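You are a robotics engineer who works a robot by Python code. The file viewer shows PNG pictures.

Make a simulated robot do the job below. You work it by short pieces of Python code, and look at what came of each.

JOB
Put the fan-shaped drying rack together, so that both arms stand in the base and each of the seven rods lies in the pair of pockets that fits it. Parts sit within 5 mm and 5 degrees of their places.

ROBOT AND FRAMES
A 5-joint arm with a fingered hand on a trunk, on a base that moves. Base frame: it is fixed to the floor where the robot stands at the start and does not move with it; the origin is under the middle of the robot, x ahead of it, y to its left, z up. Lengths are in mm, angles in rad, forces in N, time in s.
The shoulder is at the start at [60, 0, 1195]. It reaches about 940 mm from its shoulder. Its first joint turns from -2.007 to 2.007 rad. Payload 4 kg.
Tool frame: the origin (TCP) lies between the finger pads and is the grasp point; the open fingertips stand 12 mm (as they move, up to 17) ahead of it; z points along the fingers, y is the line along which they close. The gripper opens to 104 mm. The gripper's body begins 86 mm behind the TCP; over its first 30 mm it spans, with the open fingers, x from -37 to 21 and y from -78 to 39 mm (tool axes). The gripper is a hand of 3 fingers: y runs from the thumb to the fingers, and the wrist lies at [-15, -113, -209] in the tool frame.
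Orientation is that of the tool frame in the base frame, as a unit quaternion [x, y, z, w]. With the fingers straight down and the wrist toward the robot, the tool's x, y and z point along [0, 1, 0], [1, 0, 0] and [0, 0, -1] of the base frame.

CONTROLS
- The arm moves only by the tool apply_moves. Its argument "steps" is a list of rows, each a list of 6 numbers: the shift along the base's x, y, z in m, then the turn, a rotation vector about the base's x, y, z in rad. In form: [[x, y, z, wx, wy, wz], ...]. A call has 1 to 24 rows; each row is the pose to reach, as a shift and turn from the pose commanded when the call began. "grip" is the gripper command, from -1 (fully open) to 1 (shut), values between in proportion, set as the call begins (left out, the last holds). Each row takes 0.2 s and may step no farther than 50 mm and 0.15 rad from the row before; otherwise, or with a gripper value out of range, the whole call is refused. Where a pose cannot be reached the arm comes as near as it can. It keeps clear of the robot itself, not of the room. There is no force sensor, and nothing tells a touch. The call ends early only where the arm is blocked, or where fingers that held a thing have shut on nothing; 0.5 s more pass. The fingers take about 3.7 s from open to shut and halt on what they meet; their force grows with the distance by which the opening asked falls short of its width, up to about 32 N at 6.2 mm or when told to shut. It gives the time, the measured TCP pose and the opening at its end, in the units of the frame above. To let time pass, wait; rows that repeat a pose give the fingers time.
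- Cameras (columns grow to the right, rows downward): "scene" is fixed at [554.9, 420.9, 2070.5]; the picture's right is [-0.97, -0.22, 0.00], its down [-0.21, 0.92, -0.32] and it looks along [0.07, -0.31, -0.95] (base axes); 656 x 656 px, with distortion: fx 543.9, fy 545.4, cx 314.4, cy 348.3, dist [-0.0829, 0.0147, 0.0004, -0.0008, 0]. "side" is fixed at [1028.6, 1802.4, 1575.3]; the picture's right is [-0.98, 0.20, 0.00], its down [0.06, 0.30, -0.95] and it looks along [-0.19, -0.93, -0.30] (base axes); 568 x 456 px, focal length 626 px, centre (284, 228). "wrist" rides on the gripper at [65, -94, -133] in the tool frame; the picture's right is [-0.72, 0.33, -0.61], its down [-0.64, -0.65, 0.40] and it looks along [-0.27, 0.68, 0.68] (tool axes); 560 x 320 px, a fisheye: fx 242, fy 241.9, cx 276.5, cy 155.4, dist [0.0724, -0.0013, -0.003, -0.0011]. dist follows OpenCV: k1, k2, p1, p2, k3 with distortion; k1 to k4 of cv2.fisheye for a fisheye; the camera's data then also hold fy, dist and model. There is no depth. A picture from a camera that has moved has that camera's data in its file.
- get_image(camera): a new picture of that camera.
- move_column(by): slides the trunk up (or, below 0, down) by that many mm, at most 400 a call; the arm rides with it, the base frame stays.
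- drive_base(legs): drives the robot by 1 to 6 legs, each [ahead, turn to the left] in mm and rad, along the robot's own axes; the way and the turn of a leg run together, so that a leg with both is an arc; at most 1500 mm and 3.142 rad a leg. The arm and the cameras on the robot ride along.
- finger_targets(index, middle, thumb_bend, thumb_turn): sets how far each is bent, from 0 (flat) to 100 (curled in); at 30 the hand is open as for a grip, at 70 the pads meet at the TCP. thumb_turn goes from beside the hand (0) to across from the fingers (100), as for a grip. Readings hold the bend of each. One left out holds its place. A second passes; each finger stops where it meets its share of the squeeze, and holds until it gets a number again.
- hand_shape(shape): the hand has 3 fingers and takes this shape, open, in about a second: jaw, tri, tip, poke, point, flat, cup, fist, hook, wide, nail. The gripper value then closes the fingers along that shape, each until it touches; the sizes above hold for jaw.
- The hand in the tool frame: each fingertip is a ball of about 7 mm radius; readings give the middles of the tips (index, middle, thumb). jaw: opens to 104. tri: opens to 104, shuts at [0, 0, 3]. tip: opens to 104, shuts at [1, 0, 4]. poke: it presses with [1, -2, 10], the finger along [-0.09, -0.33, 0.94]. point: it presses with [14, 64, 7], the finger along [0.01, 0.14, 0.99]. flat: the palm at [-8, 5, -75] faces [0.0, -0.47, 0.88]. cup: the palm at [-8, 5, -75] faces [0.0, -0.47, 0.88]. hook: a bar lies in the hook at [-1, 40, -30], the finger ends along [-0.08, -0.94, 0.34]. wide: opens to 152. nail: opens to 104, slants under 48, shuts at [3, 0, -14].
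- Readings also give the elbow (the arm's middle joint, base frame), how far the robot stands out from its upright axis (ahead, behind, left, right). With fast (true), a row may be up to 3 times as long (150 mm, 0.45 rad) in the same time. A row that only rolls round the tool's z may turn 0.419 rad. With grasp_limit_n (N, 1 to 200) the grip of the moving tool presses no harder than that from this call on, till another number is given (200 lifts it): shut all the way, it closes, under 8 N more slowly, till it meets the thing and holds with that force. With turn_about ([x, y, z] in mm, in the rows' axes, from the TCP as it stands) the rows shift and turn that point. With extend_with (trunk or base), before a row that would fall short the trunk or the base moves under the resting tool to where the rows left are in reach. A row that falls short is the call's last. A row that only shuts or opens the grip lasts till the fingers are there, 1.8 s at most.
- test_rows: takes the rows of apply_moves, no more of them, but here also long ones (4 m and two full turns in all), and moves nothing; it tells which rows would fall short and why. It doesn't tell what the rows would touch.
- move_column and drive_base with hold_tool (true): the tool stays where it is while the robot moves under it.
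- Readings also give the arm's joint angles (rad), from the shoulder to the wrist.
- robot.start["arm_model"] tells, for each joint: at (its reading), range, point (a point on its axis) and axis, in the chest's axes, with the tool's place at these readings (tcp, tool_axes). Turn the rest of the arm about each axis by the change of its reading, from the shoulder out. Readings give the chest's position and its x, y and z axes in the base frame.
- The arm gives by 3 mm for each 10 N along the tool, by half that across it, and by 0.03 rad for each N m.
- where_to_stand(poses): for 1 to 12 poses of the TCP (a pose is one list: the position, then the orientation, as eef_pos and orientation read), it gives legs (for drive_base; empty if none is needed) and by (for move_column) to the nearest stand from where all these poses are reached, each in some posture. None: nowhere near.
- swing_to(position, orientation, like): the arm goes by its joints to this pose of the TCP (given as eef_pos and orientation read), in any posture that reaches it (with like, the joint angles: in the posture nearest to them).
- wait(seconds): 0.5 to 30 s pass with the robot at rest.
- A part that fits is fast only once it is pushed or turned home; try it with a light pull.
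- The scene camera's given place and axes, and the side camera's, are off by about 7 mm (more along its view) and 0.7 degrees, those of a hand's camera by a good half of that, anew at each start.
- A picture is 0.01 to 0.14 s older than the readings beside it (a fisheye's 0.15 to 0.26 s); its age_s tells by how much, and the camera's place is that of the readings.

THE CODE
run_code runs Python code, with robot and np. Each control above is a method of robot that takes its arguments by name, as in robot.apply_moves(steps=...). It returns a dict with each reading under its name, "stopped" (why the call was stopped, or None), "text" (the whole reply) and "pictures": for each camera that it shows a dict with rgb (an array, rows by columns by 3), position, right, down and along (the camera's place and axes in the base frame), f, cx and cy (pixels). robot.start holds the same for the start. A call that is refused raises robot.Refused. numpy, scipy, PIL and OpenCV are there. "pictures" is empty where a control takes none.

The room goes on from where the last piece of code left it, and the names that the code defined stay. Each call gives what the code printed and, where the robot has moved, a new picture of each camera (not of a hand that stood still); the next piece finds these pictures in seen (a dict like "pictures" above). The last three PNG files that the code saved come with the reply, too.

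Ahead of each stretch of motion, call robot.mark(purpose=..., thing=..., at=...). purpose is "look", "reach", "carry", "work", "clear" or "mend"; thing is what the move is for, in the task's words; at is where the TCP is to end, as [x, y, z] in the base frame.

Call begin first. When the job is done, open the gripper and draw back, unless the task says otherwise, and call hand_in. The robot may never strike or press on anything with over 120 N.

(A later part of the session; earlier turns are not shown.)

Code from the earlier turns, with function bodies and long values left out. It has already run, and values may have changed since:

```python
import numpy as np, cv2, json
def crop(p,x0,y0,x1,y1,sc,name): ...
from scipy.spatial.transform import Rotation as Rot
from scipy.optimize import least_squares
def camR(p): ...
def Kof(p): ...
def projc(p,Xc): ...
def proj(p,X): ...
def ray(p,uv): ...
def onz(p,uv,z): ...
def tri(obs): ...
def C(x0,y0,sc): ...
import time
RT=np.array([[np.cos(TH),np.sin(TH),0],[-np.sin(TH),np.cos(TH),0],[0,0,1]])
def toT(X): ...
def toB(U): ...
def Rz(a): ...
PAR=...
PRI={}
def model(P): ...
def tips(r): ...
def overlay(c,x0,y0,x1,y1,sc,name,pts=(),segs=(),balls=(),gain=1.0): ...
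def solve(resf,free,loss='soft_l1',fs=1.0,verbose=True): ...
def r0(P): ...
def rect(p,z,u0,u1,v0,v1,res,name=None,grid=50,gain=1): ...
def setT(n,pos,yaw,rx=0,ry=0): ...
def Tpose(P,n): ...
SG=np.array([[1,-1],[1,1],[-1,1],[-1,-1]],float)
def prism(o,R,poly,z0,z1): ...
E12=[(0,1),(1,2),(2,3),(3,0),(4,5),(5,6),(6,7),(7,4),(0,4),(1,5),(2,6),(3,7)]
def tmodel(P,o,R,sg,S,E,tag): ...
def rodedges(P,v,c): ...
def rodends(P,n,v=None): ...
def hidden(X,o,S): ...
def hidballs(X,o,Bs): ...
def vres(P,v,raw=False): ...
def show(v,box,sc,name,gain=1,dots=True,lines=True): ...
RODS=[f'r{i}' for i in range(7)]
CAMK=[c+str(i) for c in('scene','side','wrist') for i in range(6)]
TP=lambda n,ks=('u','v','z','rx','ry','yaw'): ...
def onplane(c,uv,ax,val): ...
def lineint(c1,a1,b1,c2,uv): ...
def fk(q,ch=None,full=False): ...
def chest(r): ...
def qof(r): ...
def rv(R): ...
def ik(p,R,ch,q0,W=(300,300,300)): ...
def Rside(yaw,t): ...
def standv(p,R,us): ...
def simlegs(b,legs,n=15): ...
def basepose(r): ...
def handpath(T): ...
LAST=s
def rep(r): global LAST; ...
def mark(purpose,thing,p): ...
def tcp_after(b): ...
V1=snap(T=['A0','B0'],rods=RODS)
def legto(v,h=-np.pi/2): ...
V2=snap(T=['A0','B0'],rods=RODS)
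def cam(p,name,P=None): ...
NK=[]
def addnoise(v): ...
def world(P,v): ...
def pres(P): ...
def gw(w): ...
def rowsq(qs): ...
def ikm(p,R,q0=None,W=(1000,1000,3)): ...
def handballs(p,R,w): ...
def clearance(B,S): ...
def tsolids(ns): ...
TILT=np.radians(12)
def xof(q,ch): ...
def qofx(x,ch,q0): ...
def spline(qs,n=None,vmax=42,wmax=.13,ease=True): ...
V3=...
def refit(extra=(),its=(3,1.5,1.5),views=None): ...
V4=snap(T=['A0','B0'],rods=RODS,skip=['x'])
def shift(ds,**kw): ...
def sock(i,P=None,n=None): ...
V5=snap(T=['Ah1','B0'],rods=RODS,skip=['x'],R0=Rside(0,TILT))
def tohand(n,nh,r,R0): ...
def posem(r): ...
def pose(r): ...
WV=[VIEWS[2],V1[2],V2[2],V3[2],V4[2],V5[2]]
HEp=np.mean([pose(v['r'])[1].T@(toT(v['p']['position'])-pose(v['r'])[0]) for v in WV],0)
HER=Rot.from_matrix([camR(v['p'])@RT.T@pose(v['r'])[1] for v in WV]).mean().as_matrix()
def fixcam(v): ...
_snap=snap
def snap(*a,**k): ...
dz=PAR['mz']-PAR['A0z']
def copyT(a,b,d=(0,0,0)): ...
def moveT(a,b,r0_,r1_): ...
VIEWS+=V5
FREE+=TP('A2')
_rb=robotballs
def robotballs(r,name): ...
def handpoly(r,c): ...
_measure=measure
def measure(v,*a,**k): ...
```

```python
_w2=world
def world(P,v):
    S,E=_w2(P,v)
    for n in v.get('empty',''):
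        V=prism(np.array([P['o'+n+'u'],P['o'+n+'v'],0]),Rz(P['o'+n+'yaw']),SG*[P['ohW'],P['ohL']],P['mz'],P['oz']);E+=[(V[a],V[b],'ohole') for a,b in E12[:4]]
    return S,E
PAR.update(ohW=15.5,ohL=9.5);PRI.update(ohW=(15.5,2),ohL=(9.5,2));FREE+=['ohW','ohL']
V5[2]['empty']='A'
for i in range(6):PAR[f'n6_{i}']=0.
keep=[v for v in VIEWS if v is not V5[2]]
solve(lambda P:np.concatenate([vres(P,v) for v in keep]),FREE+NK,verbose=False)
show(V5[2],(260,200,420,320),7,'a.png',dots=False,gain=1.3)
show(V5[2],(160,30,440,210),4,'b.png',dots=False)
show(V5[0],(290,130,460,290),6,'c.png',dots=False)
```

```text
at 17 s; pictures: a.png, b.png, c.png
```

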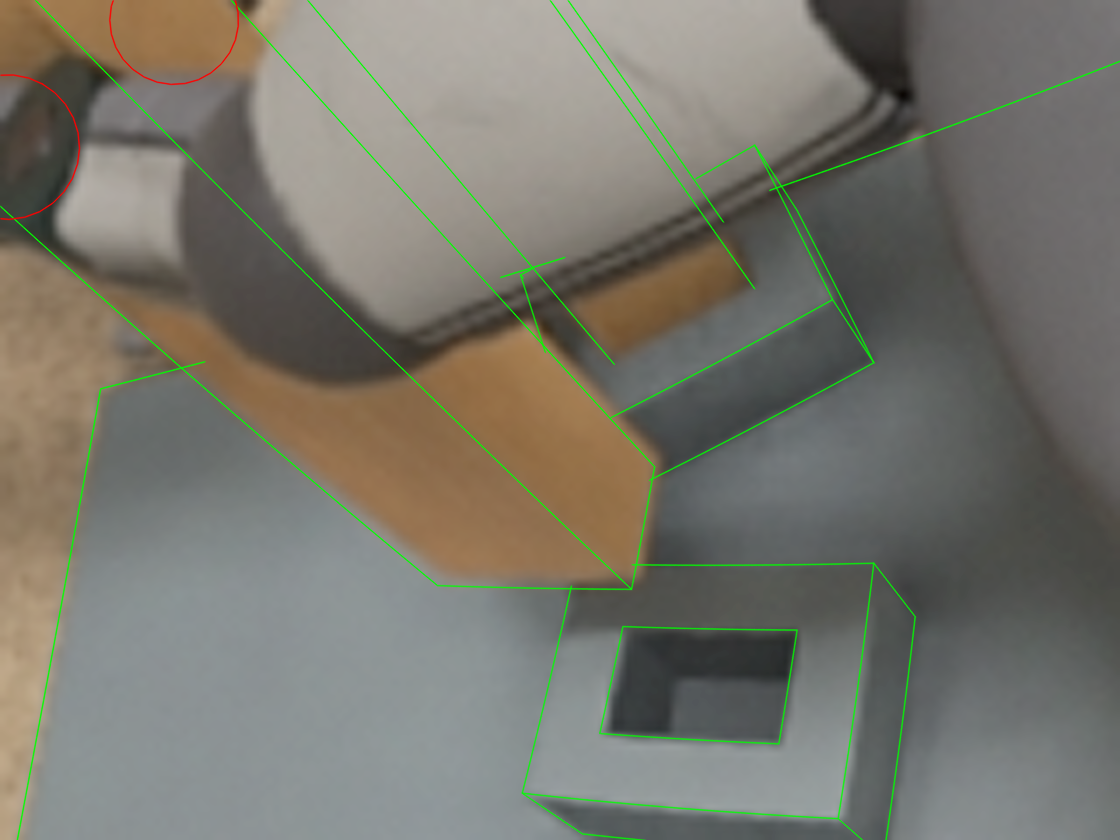

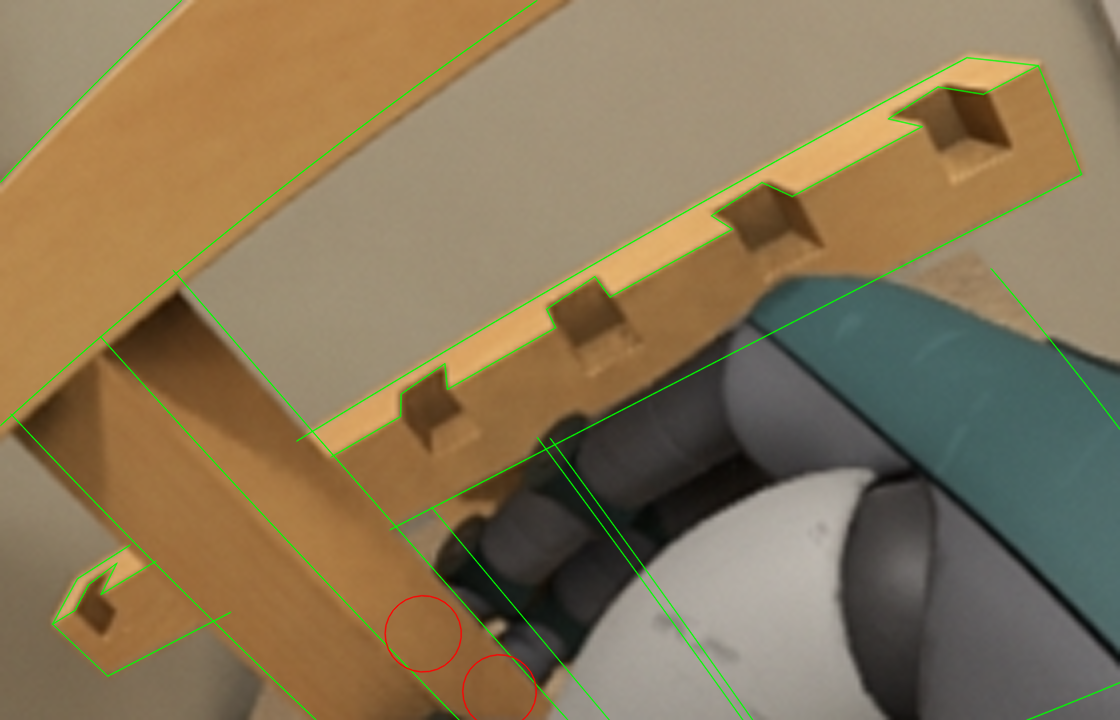

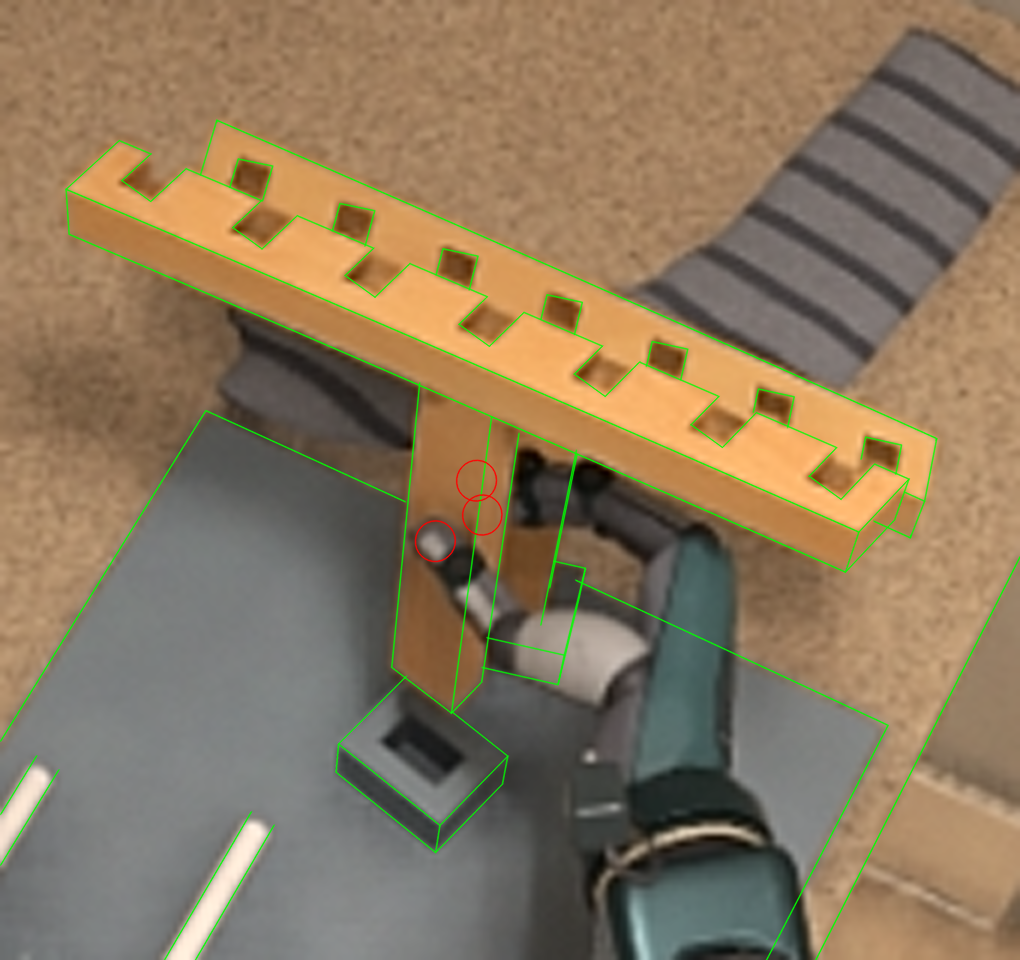

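```python
def solve(resf,free,verbose=True,showk=None):
    free=list(dict.fromkeys(free));x0=np.array([PAR[k] for k in free])
    def f(x):
        P=dict(PAR);P.update(zip(free,x));r=resf(P)
        return np.concatenate([np.sign(r)*np.sqrt(np.log1p(r*r)),[(P[k]-PRI[k][0])/PRI[k][1] for k in free if k in PRI]])
    def jac(x):
        f0=f(x);J=np.empty((len(f0),len(x)))
        for i in range(len(x)):
            y=x.copy();y[i]+=1e-6;J[:,i]=(f(y)-f0)/1e-6
        return J
    r=least_squares(f,x0,jac=jac,x_scale='jac',ftol=1e-4,max_nfev=25)
    PAR.update(zip(free,map(float,r.x)))
    sd=np.sqrt(np.diag(np.linalg.pinv(r.jac.T@r.jac)))
    if verbose: print('rms',np.sqrt(np.mean(r.fun**2)).round(2),len(r.fun),' '.join(f'{k}={v:.4f}({e:.1g})' if abs(v)<.3 else f'{k}={v:.2f}({e:.1g})' for k,v,e in zip(free,r.x,sd) if showk is None or k in showk))
    return r
def fit(views,free,rngs=(3,1.5,1.2),verbose=True,showk=None):
    for it,rg in enumerate(rngs):
        n=[measure(v,rg if v['n']=='wrist' else min(rg,2)) for v in views];vs=[v for v in views if len(v['m'])]
        solve(lambda P:np.concatenate([vres(P,v) for v in vs]),free,verbose=verbose and it==len(rngs)-1,showk=showk)
    if verbose:print(n,[float(np.sqrt(np.mean(vres(PAR,v,True)**2)).round(2)) for v in vs])
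t0=time.time()
fit([V5[2]],TP('A2'),(5,3,1.5))
fit(VIEWS,FREE+NK,(1.5,1.2));print(time.time()-t0)
show(V5[2],(260,200,420,320),7,'a.png',gain=1.3)
```

```text
rms 0.67 460 A2u=637.37(0.1) A2v=-59.58(0.1) A2z=952.58(0.04) A2rx=-0.0263(0.001) A2ry=0.0041(0.0005) A2yaw=-0.2358(0.002)
[460] [0.43]
rms 0.39 5289 scene0=6.20(1) scene1=-10.12(1) scene2=8.26(1) scene3=0.0050(0.001) scene4=0.0135(0.0009) scene5=0.0032(0.0009) side0=4.50(2) side1=-2.47(1) side2=9.51(3) side3=-0.0026(0.0006) side4=-0.0001(0.0009) side5=0.0026(0.0009) wrist0=1.02(0.4) wrist1=-0.31(0.4) wrist2=2.87(0.7) wrist3=-0.0013(0.0008) wrist4=0.0097(0.0008) wrist5=0.0007(0.0008) bu=754.14(0.9) bv=639.71(0.7) byaw=0.0030(0.001) bW=108.18(0.2) bL=178.16(0.3) bz=884.00(0.8) tz=859.97(0.8) gW=97.67(0.2) gL=94.83(0.2) gdz=2.75(0.2) sv=124.65(0.2) sW=26.83(0.1) sL=20.91(0.1) sz=930.50(0.8) hW=15.11(0.2) hL=9.21(0.1) mu=638.61(0.5) mv=79.00(0.6) myaw=-0.0011(0.0009) mW=159.17(0.2) mL=249.48(0.3) mz=869.38(0.7) gu0=461.62(0.4) gv1=836.22(1) gyaw=0.0026(0.0008) pW=15.01(0.06) pL=9.07(0.06) H=224.27(0.7) cW=137.19(0.2) cL=13.03(0.06) ct=23.75(0.07) co=0.0910(0.2) sl=0.2498(0.001) kW=6.36(0.05) kp=39.82(0.06) ke=2.87(0.2) oW=27.02(0.1) oL=20.88(0.1) oz=893.68(0.7) oAu=638.43(0.5) oAv=-56.84(0.7) oAyaw=-0.2469(0.003) oBu=638.40(0.5) oBv=-136.56(0.7) oByaw=0.2421(0.01) A0u=639.12(0.5) A0v=-57.47(0.7) A0yaw=-0.2413(0.002) B0u=638.31(0.5) B0v=-136.86(0.8) B0yaw=0.2461(0.002) r0u=638.11(0.6) r0z=891.30(0.9) r0a=0.0003(0.002) r1u=724.54(0.7) r1z=891.45(0.8) r1a=0.0589(0.004) r2u=571.13(0.5) r2z=877.07(0.9) r2a=0.0030(0.002) r3u=594.16(0.5) r3z=891.54(0.9) r3a=0.0003(0.001) r4u=769.27(0.7) r4z=891.96(0.8) r4a=0.0004(0.002) r5u=550.69(0.5) r5z=890.14(0.9) r5a=0.0009(0.001) r6u=681.54(0.6) r6z=891.75(0.8) r6a=0.0004(0.001) r1b=0.1300(0.006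) rr=5.26(0.03) A0rx=-0.0017(0.002) A0ry=-0.0047(0.001) B0rx=-0.0026(0.002) B0ry=-0.0014(0.0009) A1u=639.48(0.6) A1v=-58.34(0.9) A1rx=-0.0004(0.003) A1ry=-0.0051(0.001) A1yaw=-0.2285(0.003) A0z=868.80(1) B0z=868.84(1) A1z=869.41(1) A2u=639.08(0.5) A2v=-61.99(0.8) A2z=949.52(0.9) A2rx=-0.0268(0.002) A2ry=0.0052(0.001) A2yaw=-0.2300(0.002) ohW=15.30(0.1) ohL=9.30(0.1) n1_0=0.47(0.5) n1_1=-0.1861(0.5) n1_2=-0.54(0.4) n1_3=0.0001(0.0008) n1_4=0.0008(0.0009) n1_5=-0.0005(0.0008) n2_0=-0.0534(0.4) n2_1=-0.2131(0.4) n2_2=-0.0959(0.5) n2_3=-0.0004(0.0009) n2_4=0.0001(0.0009) n2_5=0.0002(0.0008) n3_0=-0.1057(0.4) n3_1=1.07(0.4) n3_2=0.46(0.4) n3_3=0.0003(0.0008) n3_4=-0.0008(0.0007) n3_5=0.0014(0.0007) n4_0=-0.56(0.3) n4_1=0.33(0.3) n4_2=0.0994(0.3) n4_3=0.0005(0.0008) n4_4=0.0009(0.0007) n4_5=0.0005(0.0009) n5_0=-0.1739(0.3) n5_1=-0.2699(0.3) n5_2=-0.1130(0.4) n5_3=-0.0001(0.0009) n5_4=-0.0000(0.0008) n5_5=-0.0001(0.0009) n6_0=0.44(0.3) n6_1=-0.63(0.3) n6_2=0.1376(0.3) n6_3=0.0008(0.0008) n6_4=-0.0001(0.0007) n6_5=-0.0004(0.0008)
[1601, 622, 356, 88, 1117, 375, 299, 149, 83, 462] [0.21, 0.24, 0.23, 0.3, 0.23, 0.26, 0.26, 0.36, 0.34, 0.24]
29.749218702316284
at 17 s; pictures: a.png
```

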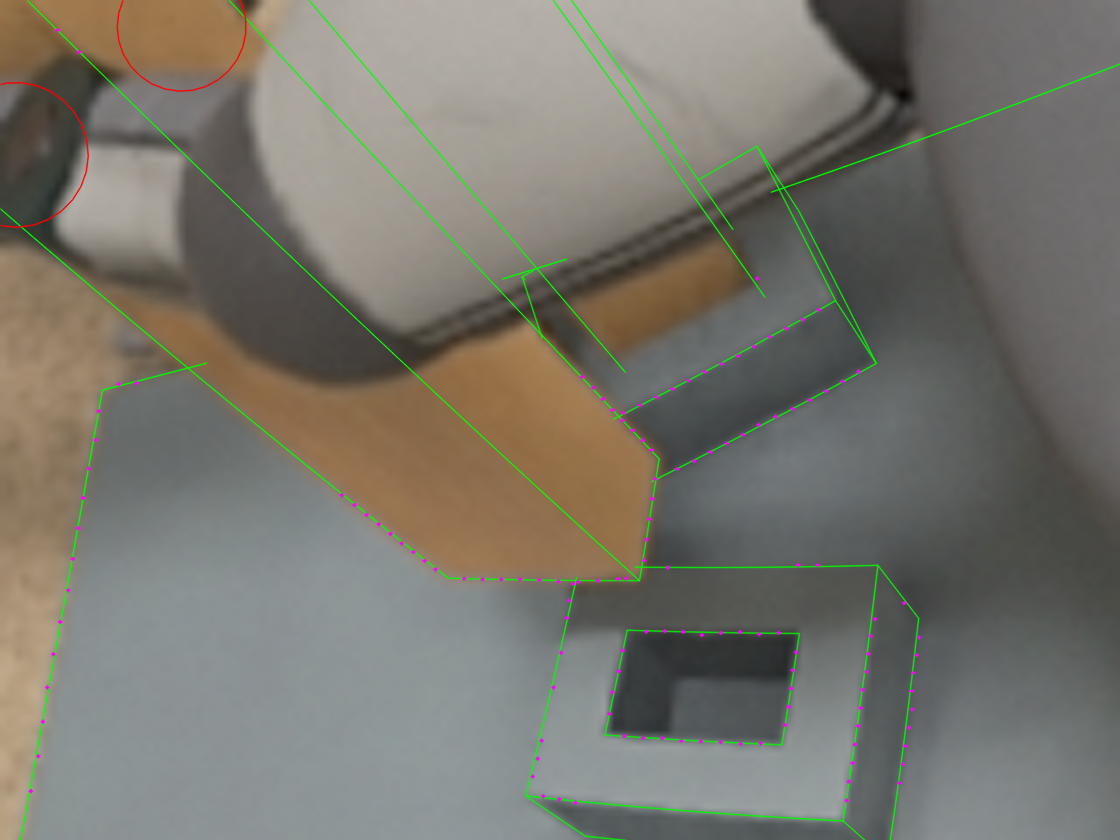

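```python
def truepose(v):
    p,R=pose(v['r']);i_=v['p'].get('id')
    if i_ is None:return p,R
    d=np.array([PAR[i_+str(i)] for i in range(6)]);return p+d[:3],Rot.from_rotvec(d[3:]).as_matrix()@R
def handfor(n,v,o1,R1):
    o,R=Tpose(PAR,n);p,Rt=truepose(v);M=R1@R.T;return o1+M@(p-o),M@Rt
pt,Rt=handfor('A2',V5[2],sock(2)+[0,0,9],Rz(PAR['byaw']));print(pt)
vs=standv(pt,Rt,basepose(LAST)[0]);lg=legto(vs+2);print(vs,lg)
mark('carry','first arm',pt-[0,0,55])
r=rep(robot.drive_base(legs=[lg]))
def ikm(p,R,q0=None,W=(1000,1000,3)):
    return ik(np.array(p,float),R,chest(LAST),qof(LAST) if q0 is None else q0,W)
print(ikm(pt,Rt))
V6=snap(T=['A3','B0']);moveT('A2','A3',V5[2]['r'],V6[2]['r'])
show(V6[2],(80,0,480,320),3,'a.png')
```

```text
[ 749.327  762.851 1056.496]
1273.3643183198283 [-676.0308038193801, -0.0012484693155621063]
t 21.2 stop None tcp [ 635.2  610.6 1068.5] w 9.3 base [ 109.612 1267.768   -1.568] z 1195.4 q [-0.672  1.     1.449 -0.709  1.445]
(array([-0.913,  0.984,  1.517, -0.741,  1.466]), array([-0.   , -0.   , -0.   ,  0.   , -0.   ,  0.006]))
at 21 s; pictures: scene, wrist, side, a.png
```

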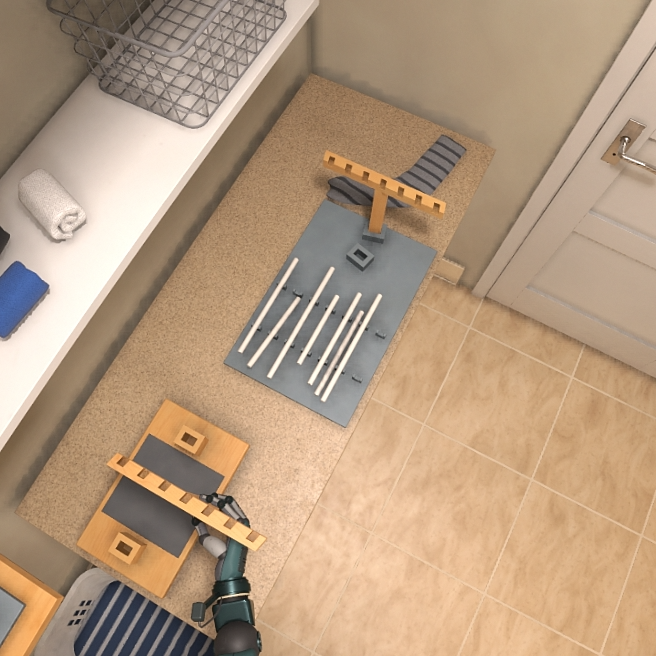

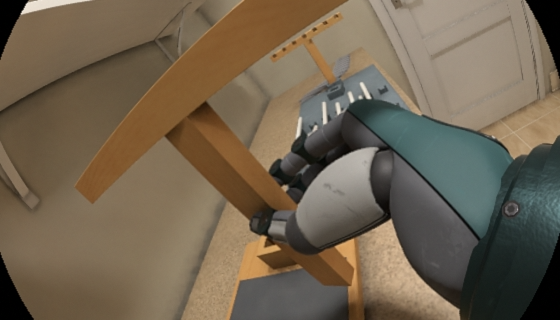

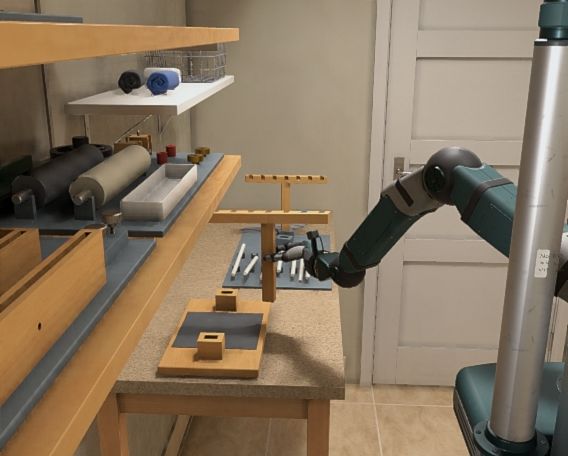

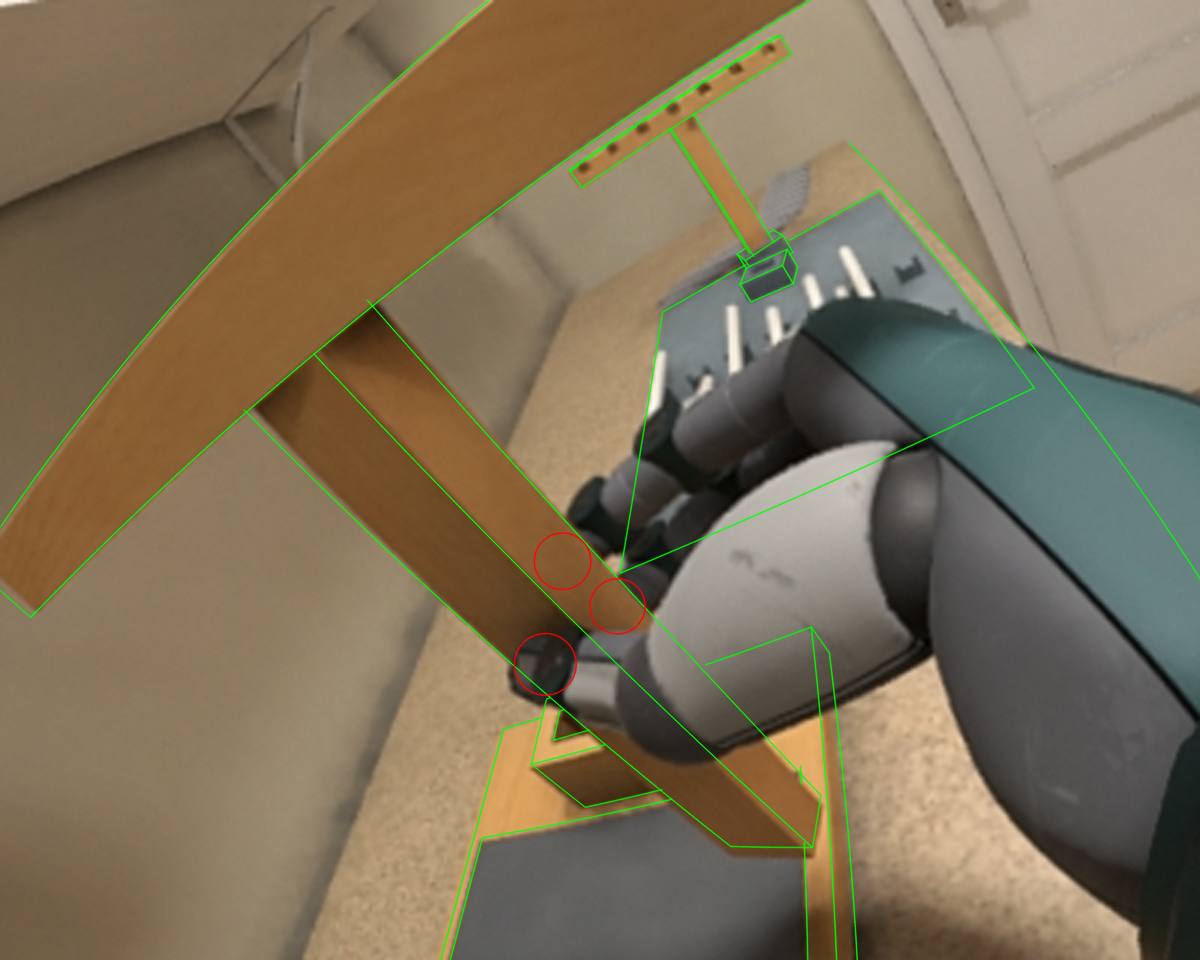

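```python
nk=addnoise(V6[2])
fit([V6[2]],TP('A3'),(5,3),verbose=False);fit(V6,TP('A3')+nk,(2,1.5,1.2))
pt,Rt=handfor('A3',V6[2],sock(2)+[0,0,8],Rz(PAR['byaw']));qt,e=ikm(pt,Rt);print(pt,qt,e)
assert abs(PAR['A3rx'])<.06 and abs(PAR['A3z']-950)<5
p,R=pose(LAST);qm,_=ikm((p*.3+pt*.7)*[1,1,0]+[0,0,p[2]],Rt,qt)
r=rep(robot.apply_moves(steps=rowsq(spline([qm,qt],vmax=32))))
V7=snap(T=['A4','B0']);moveT('A3','A4',V6[2]['r'],V7[2]['r']);nk=addnoise(V7[2])
fit([V7[2]],TP('A4'),(4,2),verbose=False);fit(V7,TP('A4')+nk,(2,1.5,1.2));print(Tpose(PAR,'A4')[0]-sock(2))
show(V7[2],(260,200,420,320),7,'a.png',gain=1.2);show(V7[1],(150,220,300,380),6,'b.png');show(V7[0],(10,480,190,640),6,'c.png')
```

```text
rms 0.51 2017 A3u=638.25(0.1) A3v=608.35(0.2) A3z=950.06(0.1) A3rx=0.0045(0.0008) A3ry=0.0059(0.0006) A3yaw=-0.2335(0.001) n7_0=-1.57(0.1) n7_1=-2.44(0.1) n7_2=-0.73(0.1) n7_3=-0.0006(0.0003) n7_4=-0.0023(0.0004) n7_5=0.0002(0.0003)
[1001, 540, 470] [0.26, 0.29, 0.35]
[ 748.537  763.429 1056.154] [-0.913  0.995  1.519 -0.784  1.448] [-0.    -0.    -0.     0.    -0.     0.003]
t 23.2 stop None tcp [ 749.7  764.5 1055.7] w 9.3 base [ 109.85  1268.039   -1.568] z 1195.4 q [-0.915  0.997  1.517 -0.782  1.454]
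rms 0.59 1654 A4u=752.70(0.2) A4v=761.89(0.2) A4z=938.70(0.1) A4rx=-0.0011(0.001) A4ry=-0.0054(0.0008) A4yaw=0.0046(0.0009) n8_0=-2.35(0.1) n8_1=-3.69(0.2) n8_2=0.61(0.1) n8_3=-0.0009(0.0005) n8_4=-0.0022(0.0008) n8_5=0.0027(0.0005)
[917, 458, 273] [0.27, 0.37, 0.45]
[-1.066 -2.471  8.207]
at 23 s; pictures: scene, wrist, side, a.png, b.png, c.png
```

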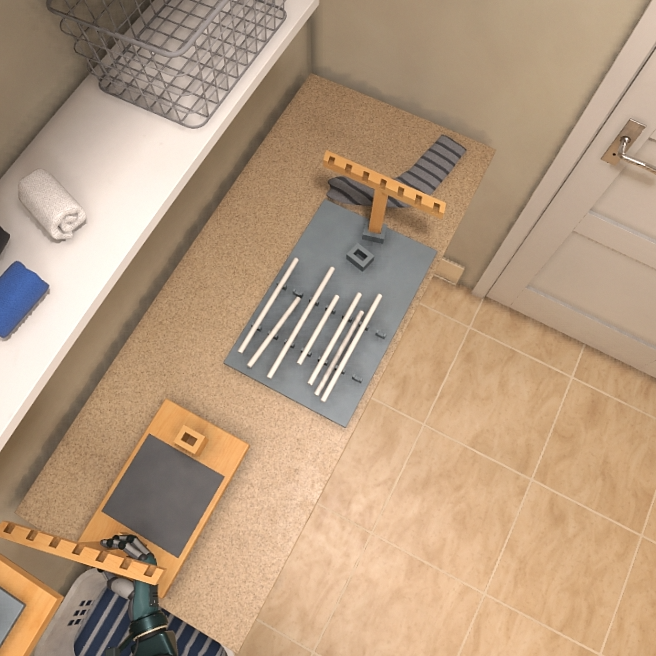

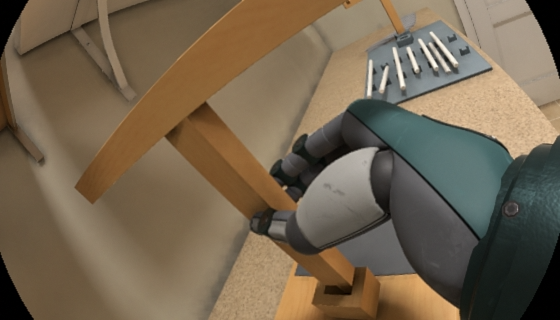

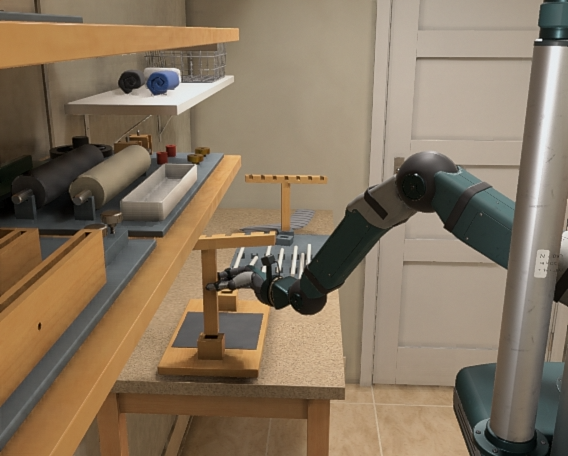

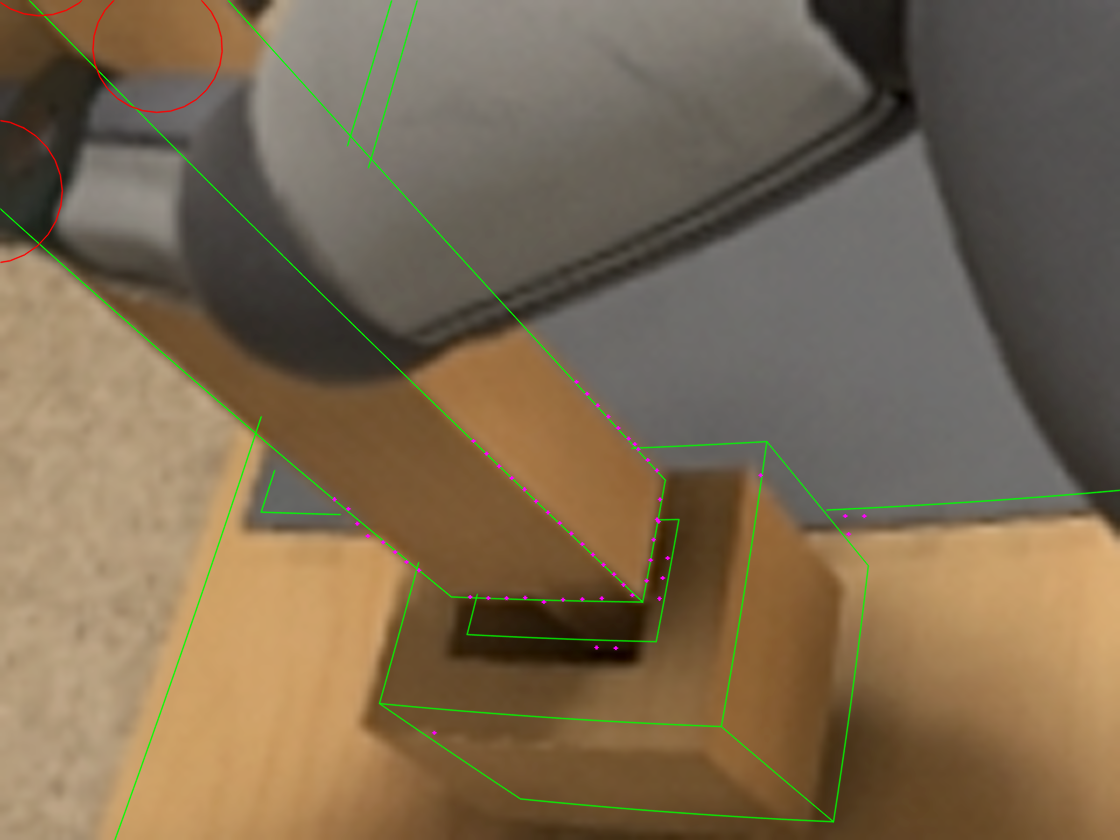

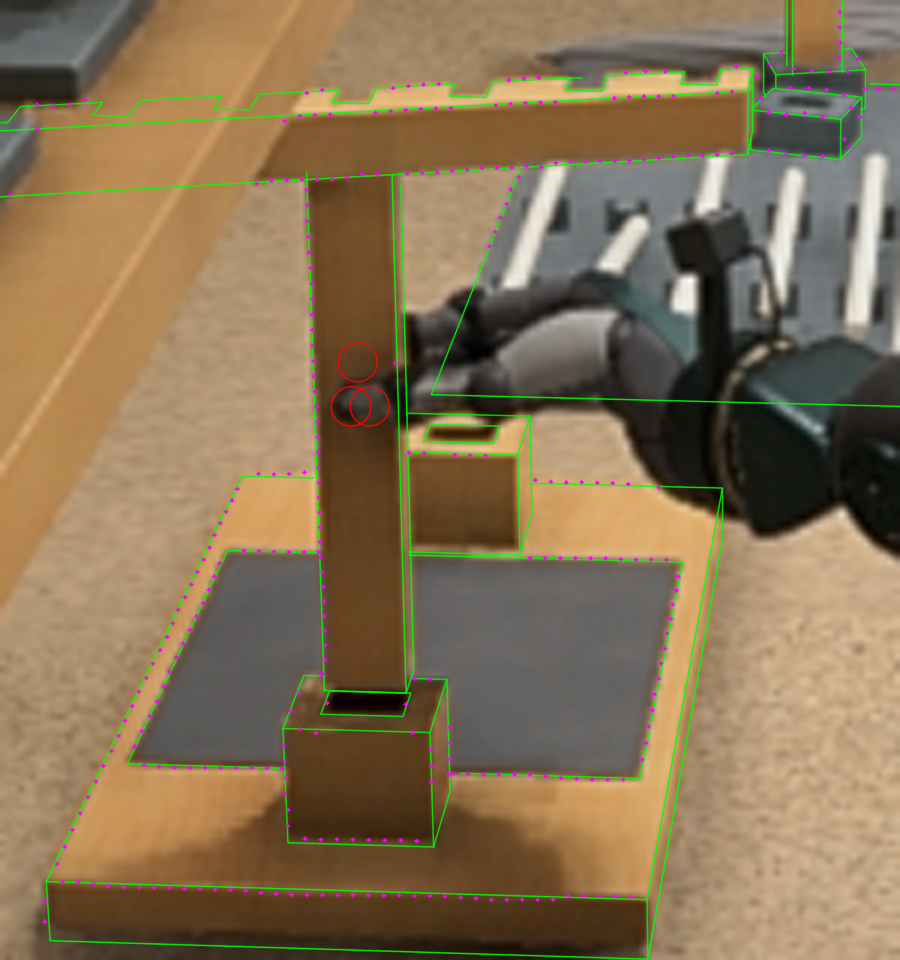

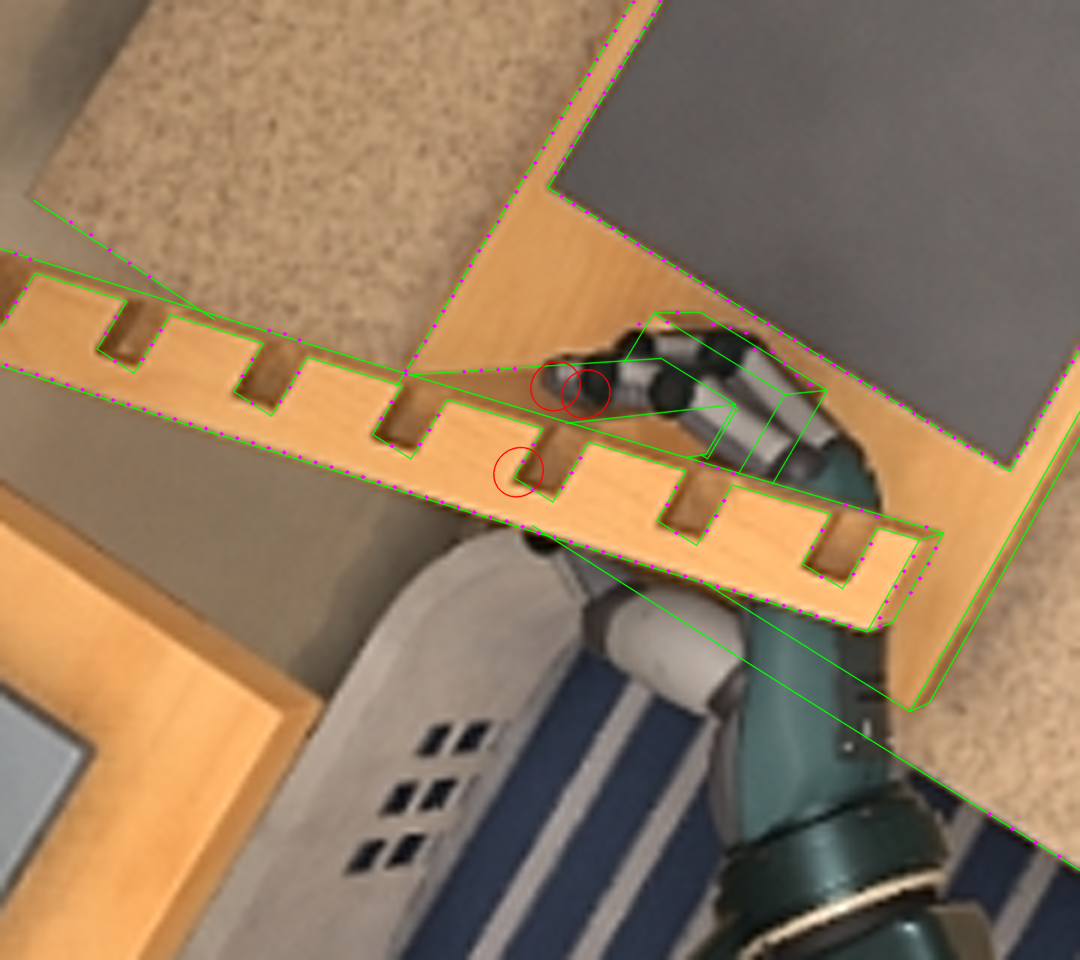

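```python
w7=C(260,200,7)
PP=[(V7[2],'s2_nearL',w7(362,724)),(V7[2],'s2_nearR',w7(702,751)),(V7[2],'s2_farR',w7(749,467)),(V7[2],'h2_nearL',w7(449,657)),(V7[2],'m_nearL',w7(245,529))]
for i in range(6):PAR[f'n8_{i}']=0.
solve(pres,[f'n8_{i}' for i in range(6)])
fit([V7[2]],TP('A4'),(6,4,2),verbose=False);fit([V7[2]],TP('A4')+[f'n8_{i}' for i in range(6)],(2,1.5,1.2));print(Tpose(PAR,'A4')[0]-sock(2))
STATIC=['x','board','grey','sock','hole','mat','table','holder','Bbar','Bpock','Bpost']+RODS
for v in V6[:2]+V7[:2]:v['skip']=STATIC
V7[1]['mask']=[(0,0,202,252)]
for v in (V6[2],V7[2]):v['rods']=RODS
for v in V6[:2]+V7[:2]:
    ok=~np.isin(v['tags'],STATIC)
    if 'mask' in v: ok&=~((v['m'][:,2]<202)&(v['m'][:,3]<252))
    v['m']=v['m'][ok]
VIEWS+=V6+V7;FREE+=TP('A3')+TP('A4')
t0=time.time()
solve(lambda P:np.concatenate([vres(P,v) for v in VIEWS]),FREE+NK);print(time.time()-t0,Tpose(PAR,'A4')[0]-sock(2))
```

```text
rms 2.42 16 n8_0=-0.1447(0.4) n8_1=-0.1419(0.4) n8_2=-0.0288(0.4) n8_3=-0.0001(0.001) n8_4=0.0001(0.001) n8_5=-0.0000(0.001)
rms 0.55 276 A4u=755.70(0.3) A4v=765.20(0.3) A4z=938.62(0.3) A4rx=-0.0025(0.001) A4ry=-0.0037(0.001) A4yaw=0.0104(0.001) n8_0=0.63(0.3) n8_1=-0.1721(0.3) n8_2=0.57(0.3) n8_3=-0.0021(0.0006) n8_4=-0.0010(0.0009) n8_5=0.0002(0.0006)
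[270] [0.36]
[1.931 0.832 8.125]
rms 0.43 6512 scene0=2.46(0.8) scene1=-8.06(0.9) scene2=3.82(0.7) scene3=0.0036(0.0007) scene4=0.0111(0.0007) scene5=0.0030(0.0005) side0=1.39(1) side1=-1.13(0.9) side2=3.98(1) side3=-0.0027(0.0004) side4=-0.0013(0.0005) side5=0.0023(0.0007) wrist0=1.31(0.3) wrist1=-0.1238(0.4) wrist2=3.73(0.6) wrist3=-0.0022(0.0006) wrist4=0.0101(0.0006) wrist5=0.0007(0.0006) bu=755.61(0.5) bv=641.75(0.5) byaw=0.0021(0.0007) bW=108.63(0.2) bL=178.74(0.2) bz=882.93(0.6) tz=858.70(0.6) gW=98.16(0.1) gL=95.16(0.1) gdz=2.65(0.2) sv=125.16(0.1) sW=26.84(0.09) sL=20.87(0.09) sz=929.36(0.6) hW=15.14(0.2) hL=9.24(0.1) mu=639.44(0.4) mv=78.66(0.6) myaw=-0.0012(0.0007) mW=159.73(0.1) mL=250.50(0.2) mz=867.83(0.6) gu0=461.91(0.4) gv1=839.29(0.6) gyaw=0.0020(0.0005) pW=15.01(0.05) pL=9.05(0.04) H=222.27(0.3) cW=138.07(0.1) cL=13.11(0.05) ct=23.63(0.05) co=-0.1106(0.1) sl=0.2498(0.001) kW=6.50(0.04) kp=40.05(0.03) ke=2.81(0.1) oW=27.13(0.09) oL=20.95(0.1) oz=892.16(0.6) oAu=639.33(0.4) oAv=-57.94(0.6) oAyaw=-0.2472(0.003) oBu=639.22(0.4) oBv=-137.94(0.6) oByaw=0.2428(0.01) A0u=640.01(0.4) A0v=-58.65(0.7) A0yaw=-0.2418(0.001) B0u=639.52(0.4) B0v=-138.31(0.7) B0yaw=0.2457(0.001) r0u=638.98(0.4) r0z=889.90(0.7) r0a=0.0007(0.002) r1u=725.91(0.5) r1z=889.71(0.7) r1a=0.0597(0.004) r2u=571.68(0.4) r2z=875.92(0.8) r2a=0.0035(0.001) r3u=594.80(0.4) r3z=890.35(0.7) r3a=0.0007(0.001) r4u=770.78(0.5) r4z=890.26(0.7) r4a=0.0008(0.001) r5u=551.12(0.4) r5z=889.20(0.8) r5a=0.0013(0.001) r6u=682.61(0.4) r6z=890.26(0.7) r6a=0.0008(0.001) r1b=0.1292(0.006) rr=5.28(0.03) A0rx=-0.0028(0.002) A0ry=-0.0043(0.0009) B0rx=-0.0001(0.002) B0ry=-0.0015(0.0009) A1u=639.74(0.5) A1v=-58.71(0.8) A1rx=-0.0017(0.003) A1ry=-0.0053(0.001) A1yaw=-0.2325(0.003) A0z=869.87(0.6) B0z=869.60(0.7) A1z=870.55(0.7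) A2u=639.07(0.4) A2v=-61.76(0.6) A2z=950.57(0.6) A2rx=-0.0268(0.001) A2ry=0.0051(0.0009) A2yaw=-0.2352(0.002) ohW=15.34(0.1) ohL=9.33(0.1) A3u=639.18(0.5) A3v=611.24(0.5) A3z=951.59(0.6) A3rx=0.0050(0.001) A3ry=0.0080(0.0008) A3yaw=-0.2353(0.001) A4u=754.25(0.6) A4v=764.60(0.6) A4z=940.31(0.6) A4rx=-0.0028(0.001) A4ry=-0.0042(0.001) A4yaw=0.0038(0.001) n1_0=-0.0173(0.4) n1_1=0.1576(0.5) n1_2=-0.36(0.4) n1_3=0.0009(0.0008) n1_4=0.0009(0.0009) n1_5=-0.0005(0.0007) n2_0=-0.2211(0.4) n2_1=-0.73(0.4) n2_2=-0.0666(0.5) n2_3=-0.0009(0.0009) n2_4=0.0003(0.0009) n2_5=-0.0006(0.0008) n3_0=-0.2055(0.4) n3_1=1.70(0.3) n3_2=0.85(0.4) n3_3=0.0008(0.0007) n3_4=-0.0007(0.0006) n3_5=0.0010(0.0006) n4_0=-0.2465(0.3) n4_1=0.45(0.3) n4_2=-0.2607(0.3) n4_3=0.0009(0.0008) n4_4=0.0017(0.0007) n4_5=0.0004(0.0008) n5_0=0.1621(0.3) n5_1=-0.1367(0.3) n5_2=-0.40(0.3) n5_3=-0.0001(0.0009) n5_4=0.0004(0.0008) n5_5=0.0000(0.0009) n6_0=0.84(0.3) n6_1=-0.56(0.3) n6_2=-0.2238(0.3) n6_3=0.0008(0.0008) n6_4=0.0000(0.0006) n6_5=-0.0004(0.0008) n7_0=-0.0241(0.3) n7_1=0.32(0.3) n7_2=-0.59(0.2) n7_3=0.0002(0.0006) n7_4=-0.0001(0.0006) n7_5=-0.0005(0.0006) n8_0=-0.1982(0.3) n8_1=-0.85(0.3) n8_2=0.86(0.3) n8_3=-0.0014(0.0006) n8_4=-0.0011(0.0008) n8_5=0.0011(0.0007)
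20.699503898620605 [-1.092 -2.303 10.955]
at 23 s; pictures: none, as the robot has not moved
```

```python
fit([V7[2]],TP('A4')+[f'n8_{i}' for i in range(6)],(3,2),verbose=False)
fit(VIEWS,FREE+NK,(1.8,1.2),showk=TP('A4')+NK[-12:]+CAMK+'bu bv byaw sz sv bz sW sL hW hL H pW pL mz'.split());print(Tpose(PAR,'A4')[0]-sock(2))
show(V7[2],(280,230,410,320),9,'a.png',gain=1.2);show(V7[1],(180,310,240,370),16,'b.png',gain=1.2)
```

```text
rms 0.46 6873 scene0=2.71(0.8) scene1=-8.96(0.9) scene2=3.34(0.7) scene3=0.0047(0.0006) scene4=0.0113(0.0006) scene5=0.0038(0.0005) side0=3.34(1) side1=-2.33(0.8) side2=-0.46(1) side3=-0.0020(0.0004) side4=-0.0003(0.0005) side5=0.0034(0.0007) wrist0=1.37(0.3) wrist1=-0.40(0.4) wrist2=3.95(0.7) wrist3=-0.0016(0.0006) wrist4=0.0106(0.0006) wrist5=0.0014(0.0006) bu=755.39(0.5) bv=642.45(0.5) byaw=0.0027(0.0007) bz=882.18(0.6) sv=125.43(0.1) sW=26.88(0.1) sL=20.87(0.08) sz=928.61(0.5) hW=15.16(0.2) hL=9.34(0.1) mz=867.40(0.6) pW=14.97(0.05) pL=9.08(0.05) H=222.32(0.4) A4u=754.12(0.6) A4v=763.30(0.6) A4z=940.74(0.6) A4rx=-0.0106(0.001) A4ry=-0.0056(0.001) A4yaw=0.0012(0.001) n7_0=-0.30(0.3) n7_1=0.98(0.3) n7_2=-0.55(0.2) n7_3=0.0011(0.0006) n7_4=0.0008(0.0006) n7_5=-0.0009(0.0006) n8_0=0.46(0.3) n8_1=-1.73(0.3) n8_2=0.93(0.3) n8_3=-0.0044(0.0006) n8_4=-0.0013(0.0008) n8_5=0.0022(0.0006)
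[1599, 625, 354, 88, 1113, 377, 302, 250, 82, 457, 124, 128, 523, 125, 94, 483] [0.22, 0.25, 0.22, 0.3, 0.24, 0.25, 0.25, 0.23, 0.31, 0.44, 0.19, 0.24, 0.32, 0.2, 0.18, 0.43]
[-0.931 -4.585 12.134]
at 23 s; pictures: a.png, b.png
```

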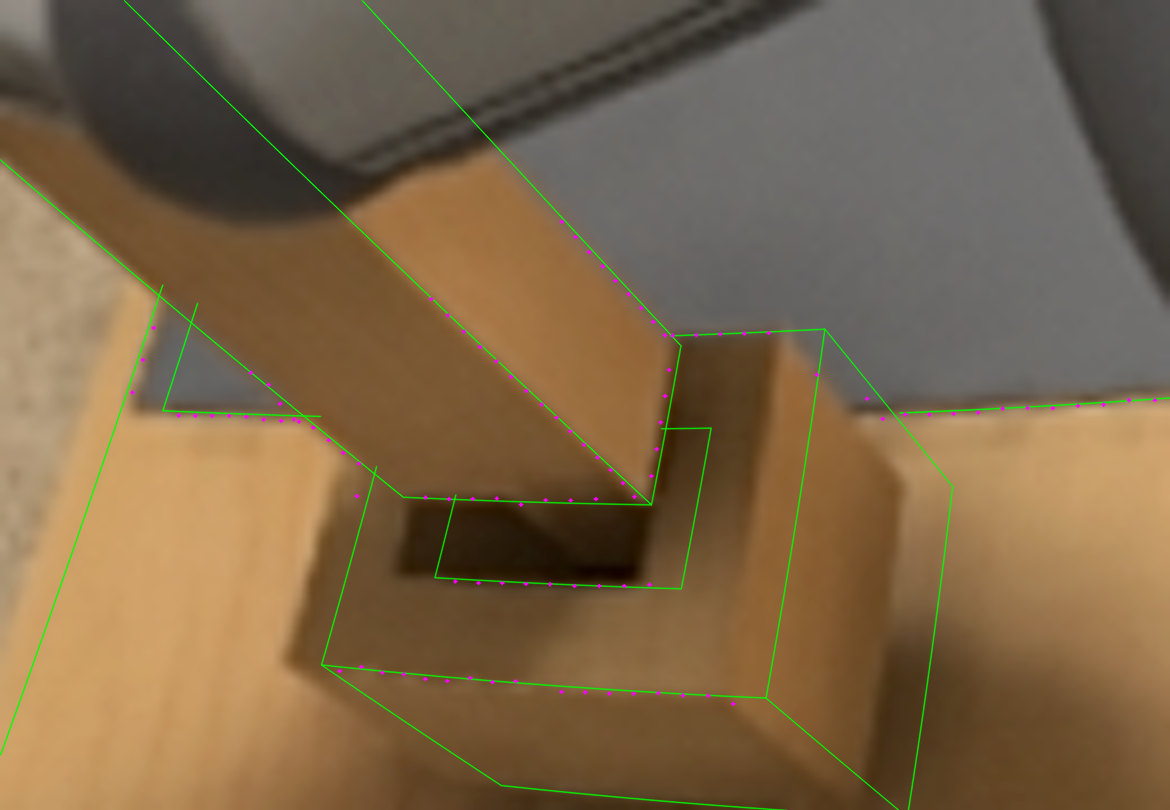

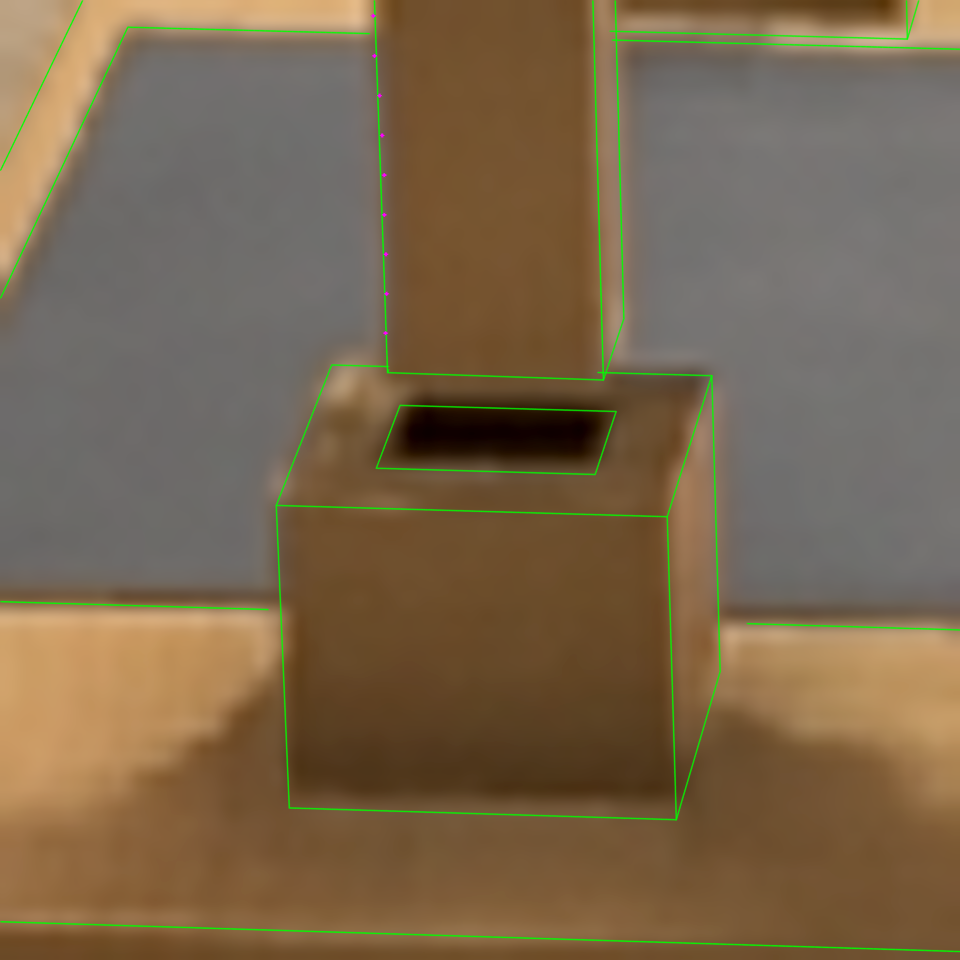

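```python
old=V7
r=rep(robot.wait(seconds=0.5))
VIEWS=[v for v in VIEWS if not any(v is o for o in old)];NK[:]=[k for k in NK if not k.startswith('n8_')]
V7=snap(T=['A4','B0']);nk7=addnoise(V7[2])
for k in nk7: PRI[k]=(0,.5 if int(k[-1])<3 else .001)
for v in V7[:2]:v['skip']=STATIC
V7[1]['mask']=[(0,0,202,252)];V7[2]['rods']=RODS
PRI['n6_2']=(0,2);PRI['n4_0']=(0,2);PRI['n4_1']=(0,1.5);PRI['n4_5']=(0,.003)
for i in range(6):PAR[f'n7_{i}']*=.3
moveT('A3','A4',V6[2]['r'],V7[2]['r'])
show(V7[2],(280,230,410,320),9,'a.png',gain=1.2);show(V7[2],(80,0,500,320),2.8,'b.png')
```

```text
t 23.7 stop None tcp [ 749.5  764.7 1055.3] w 9.3 base [ 109.754 1268.013   -1.568] z 1195.4 q [-0.915  0.997  1.518 -0.782  1.454]
at 24 s; pictures: scene, wrist, side, a.png, b.png
```

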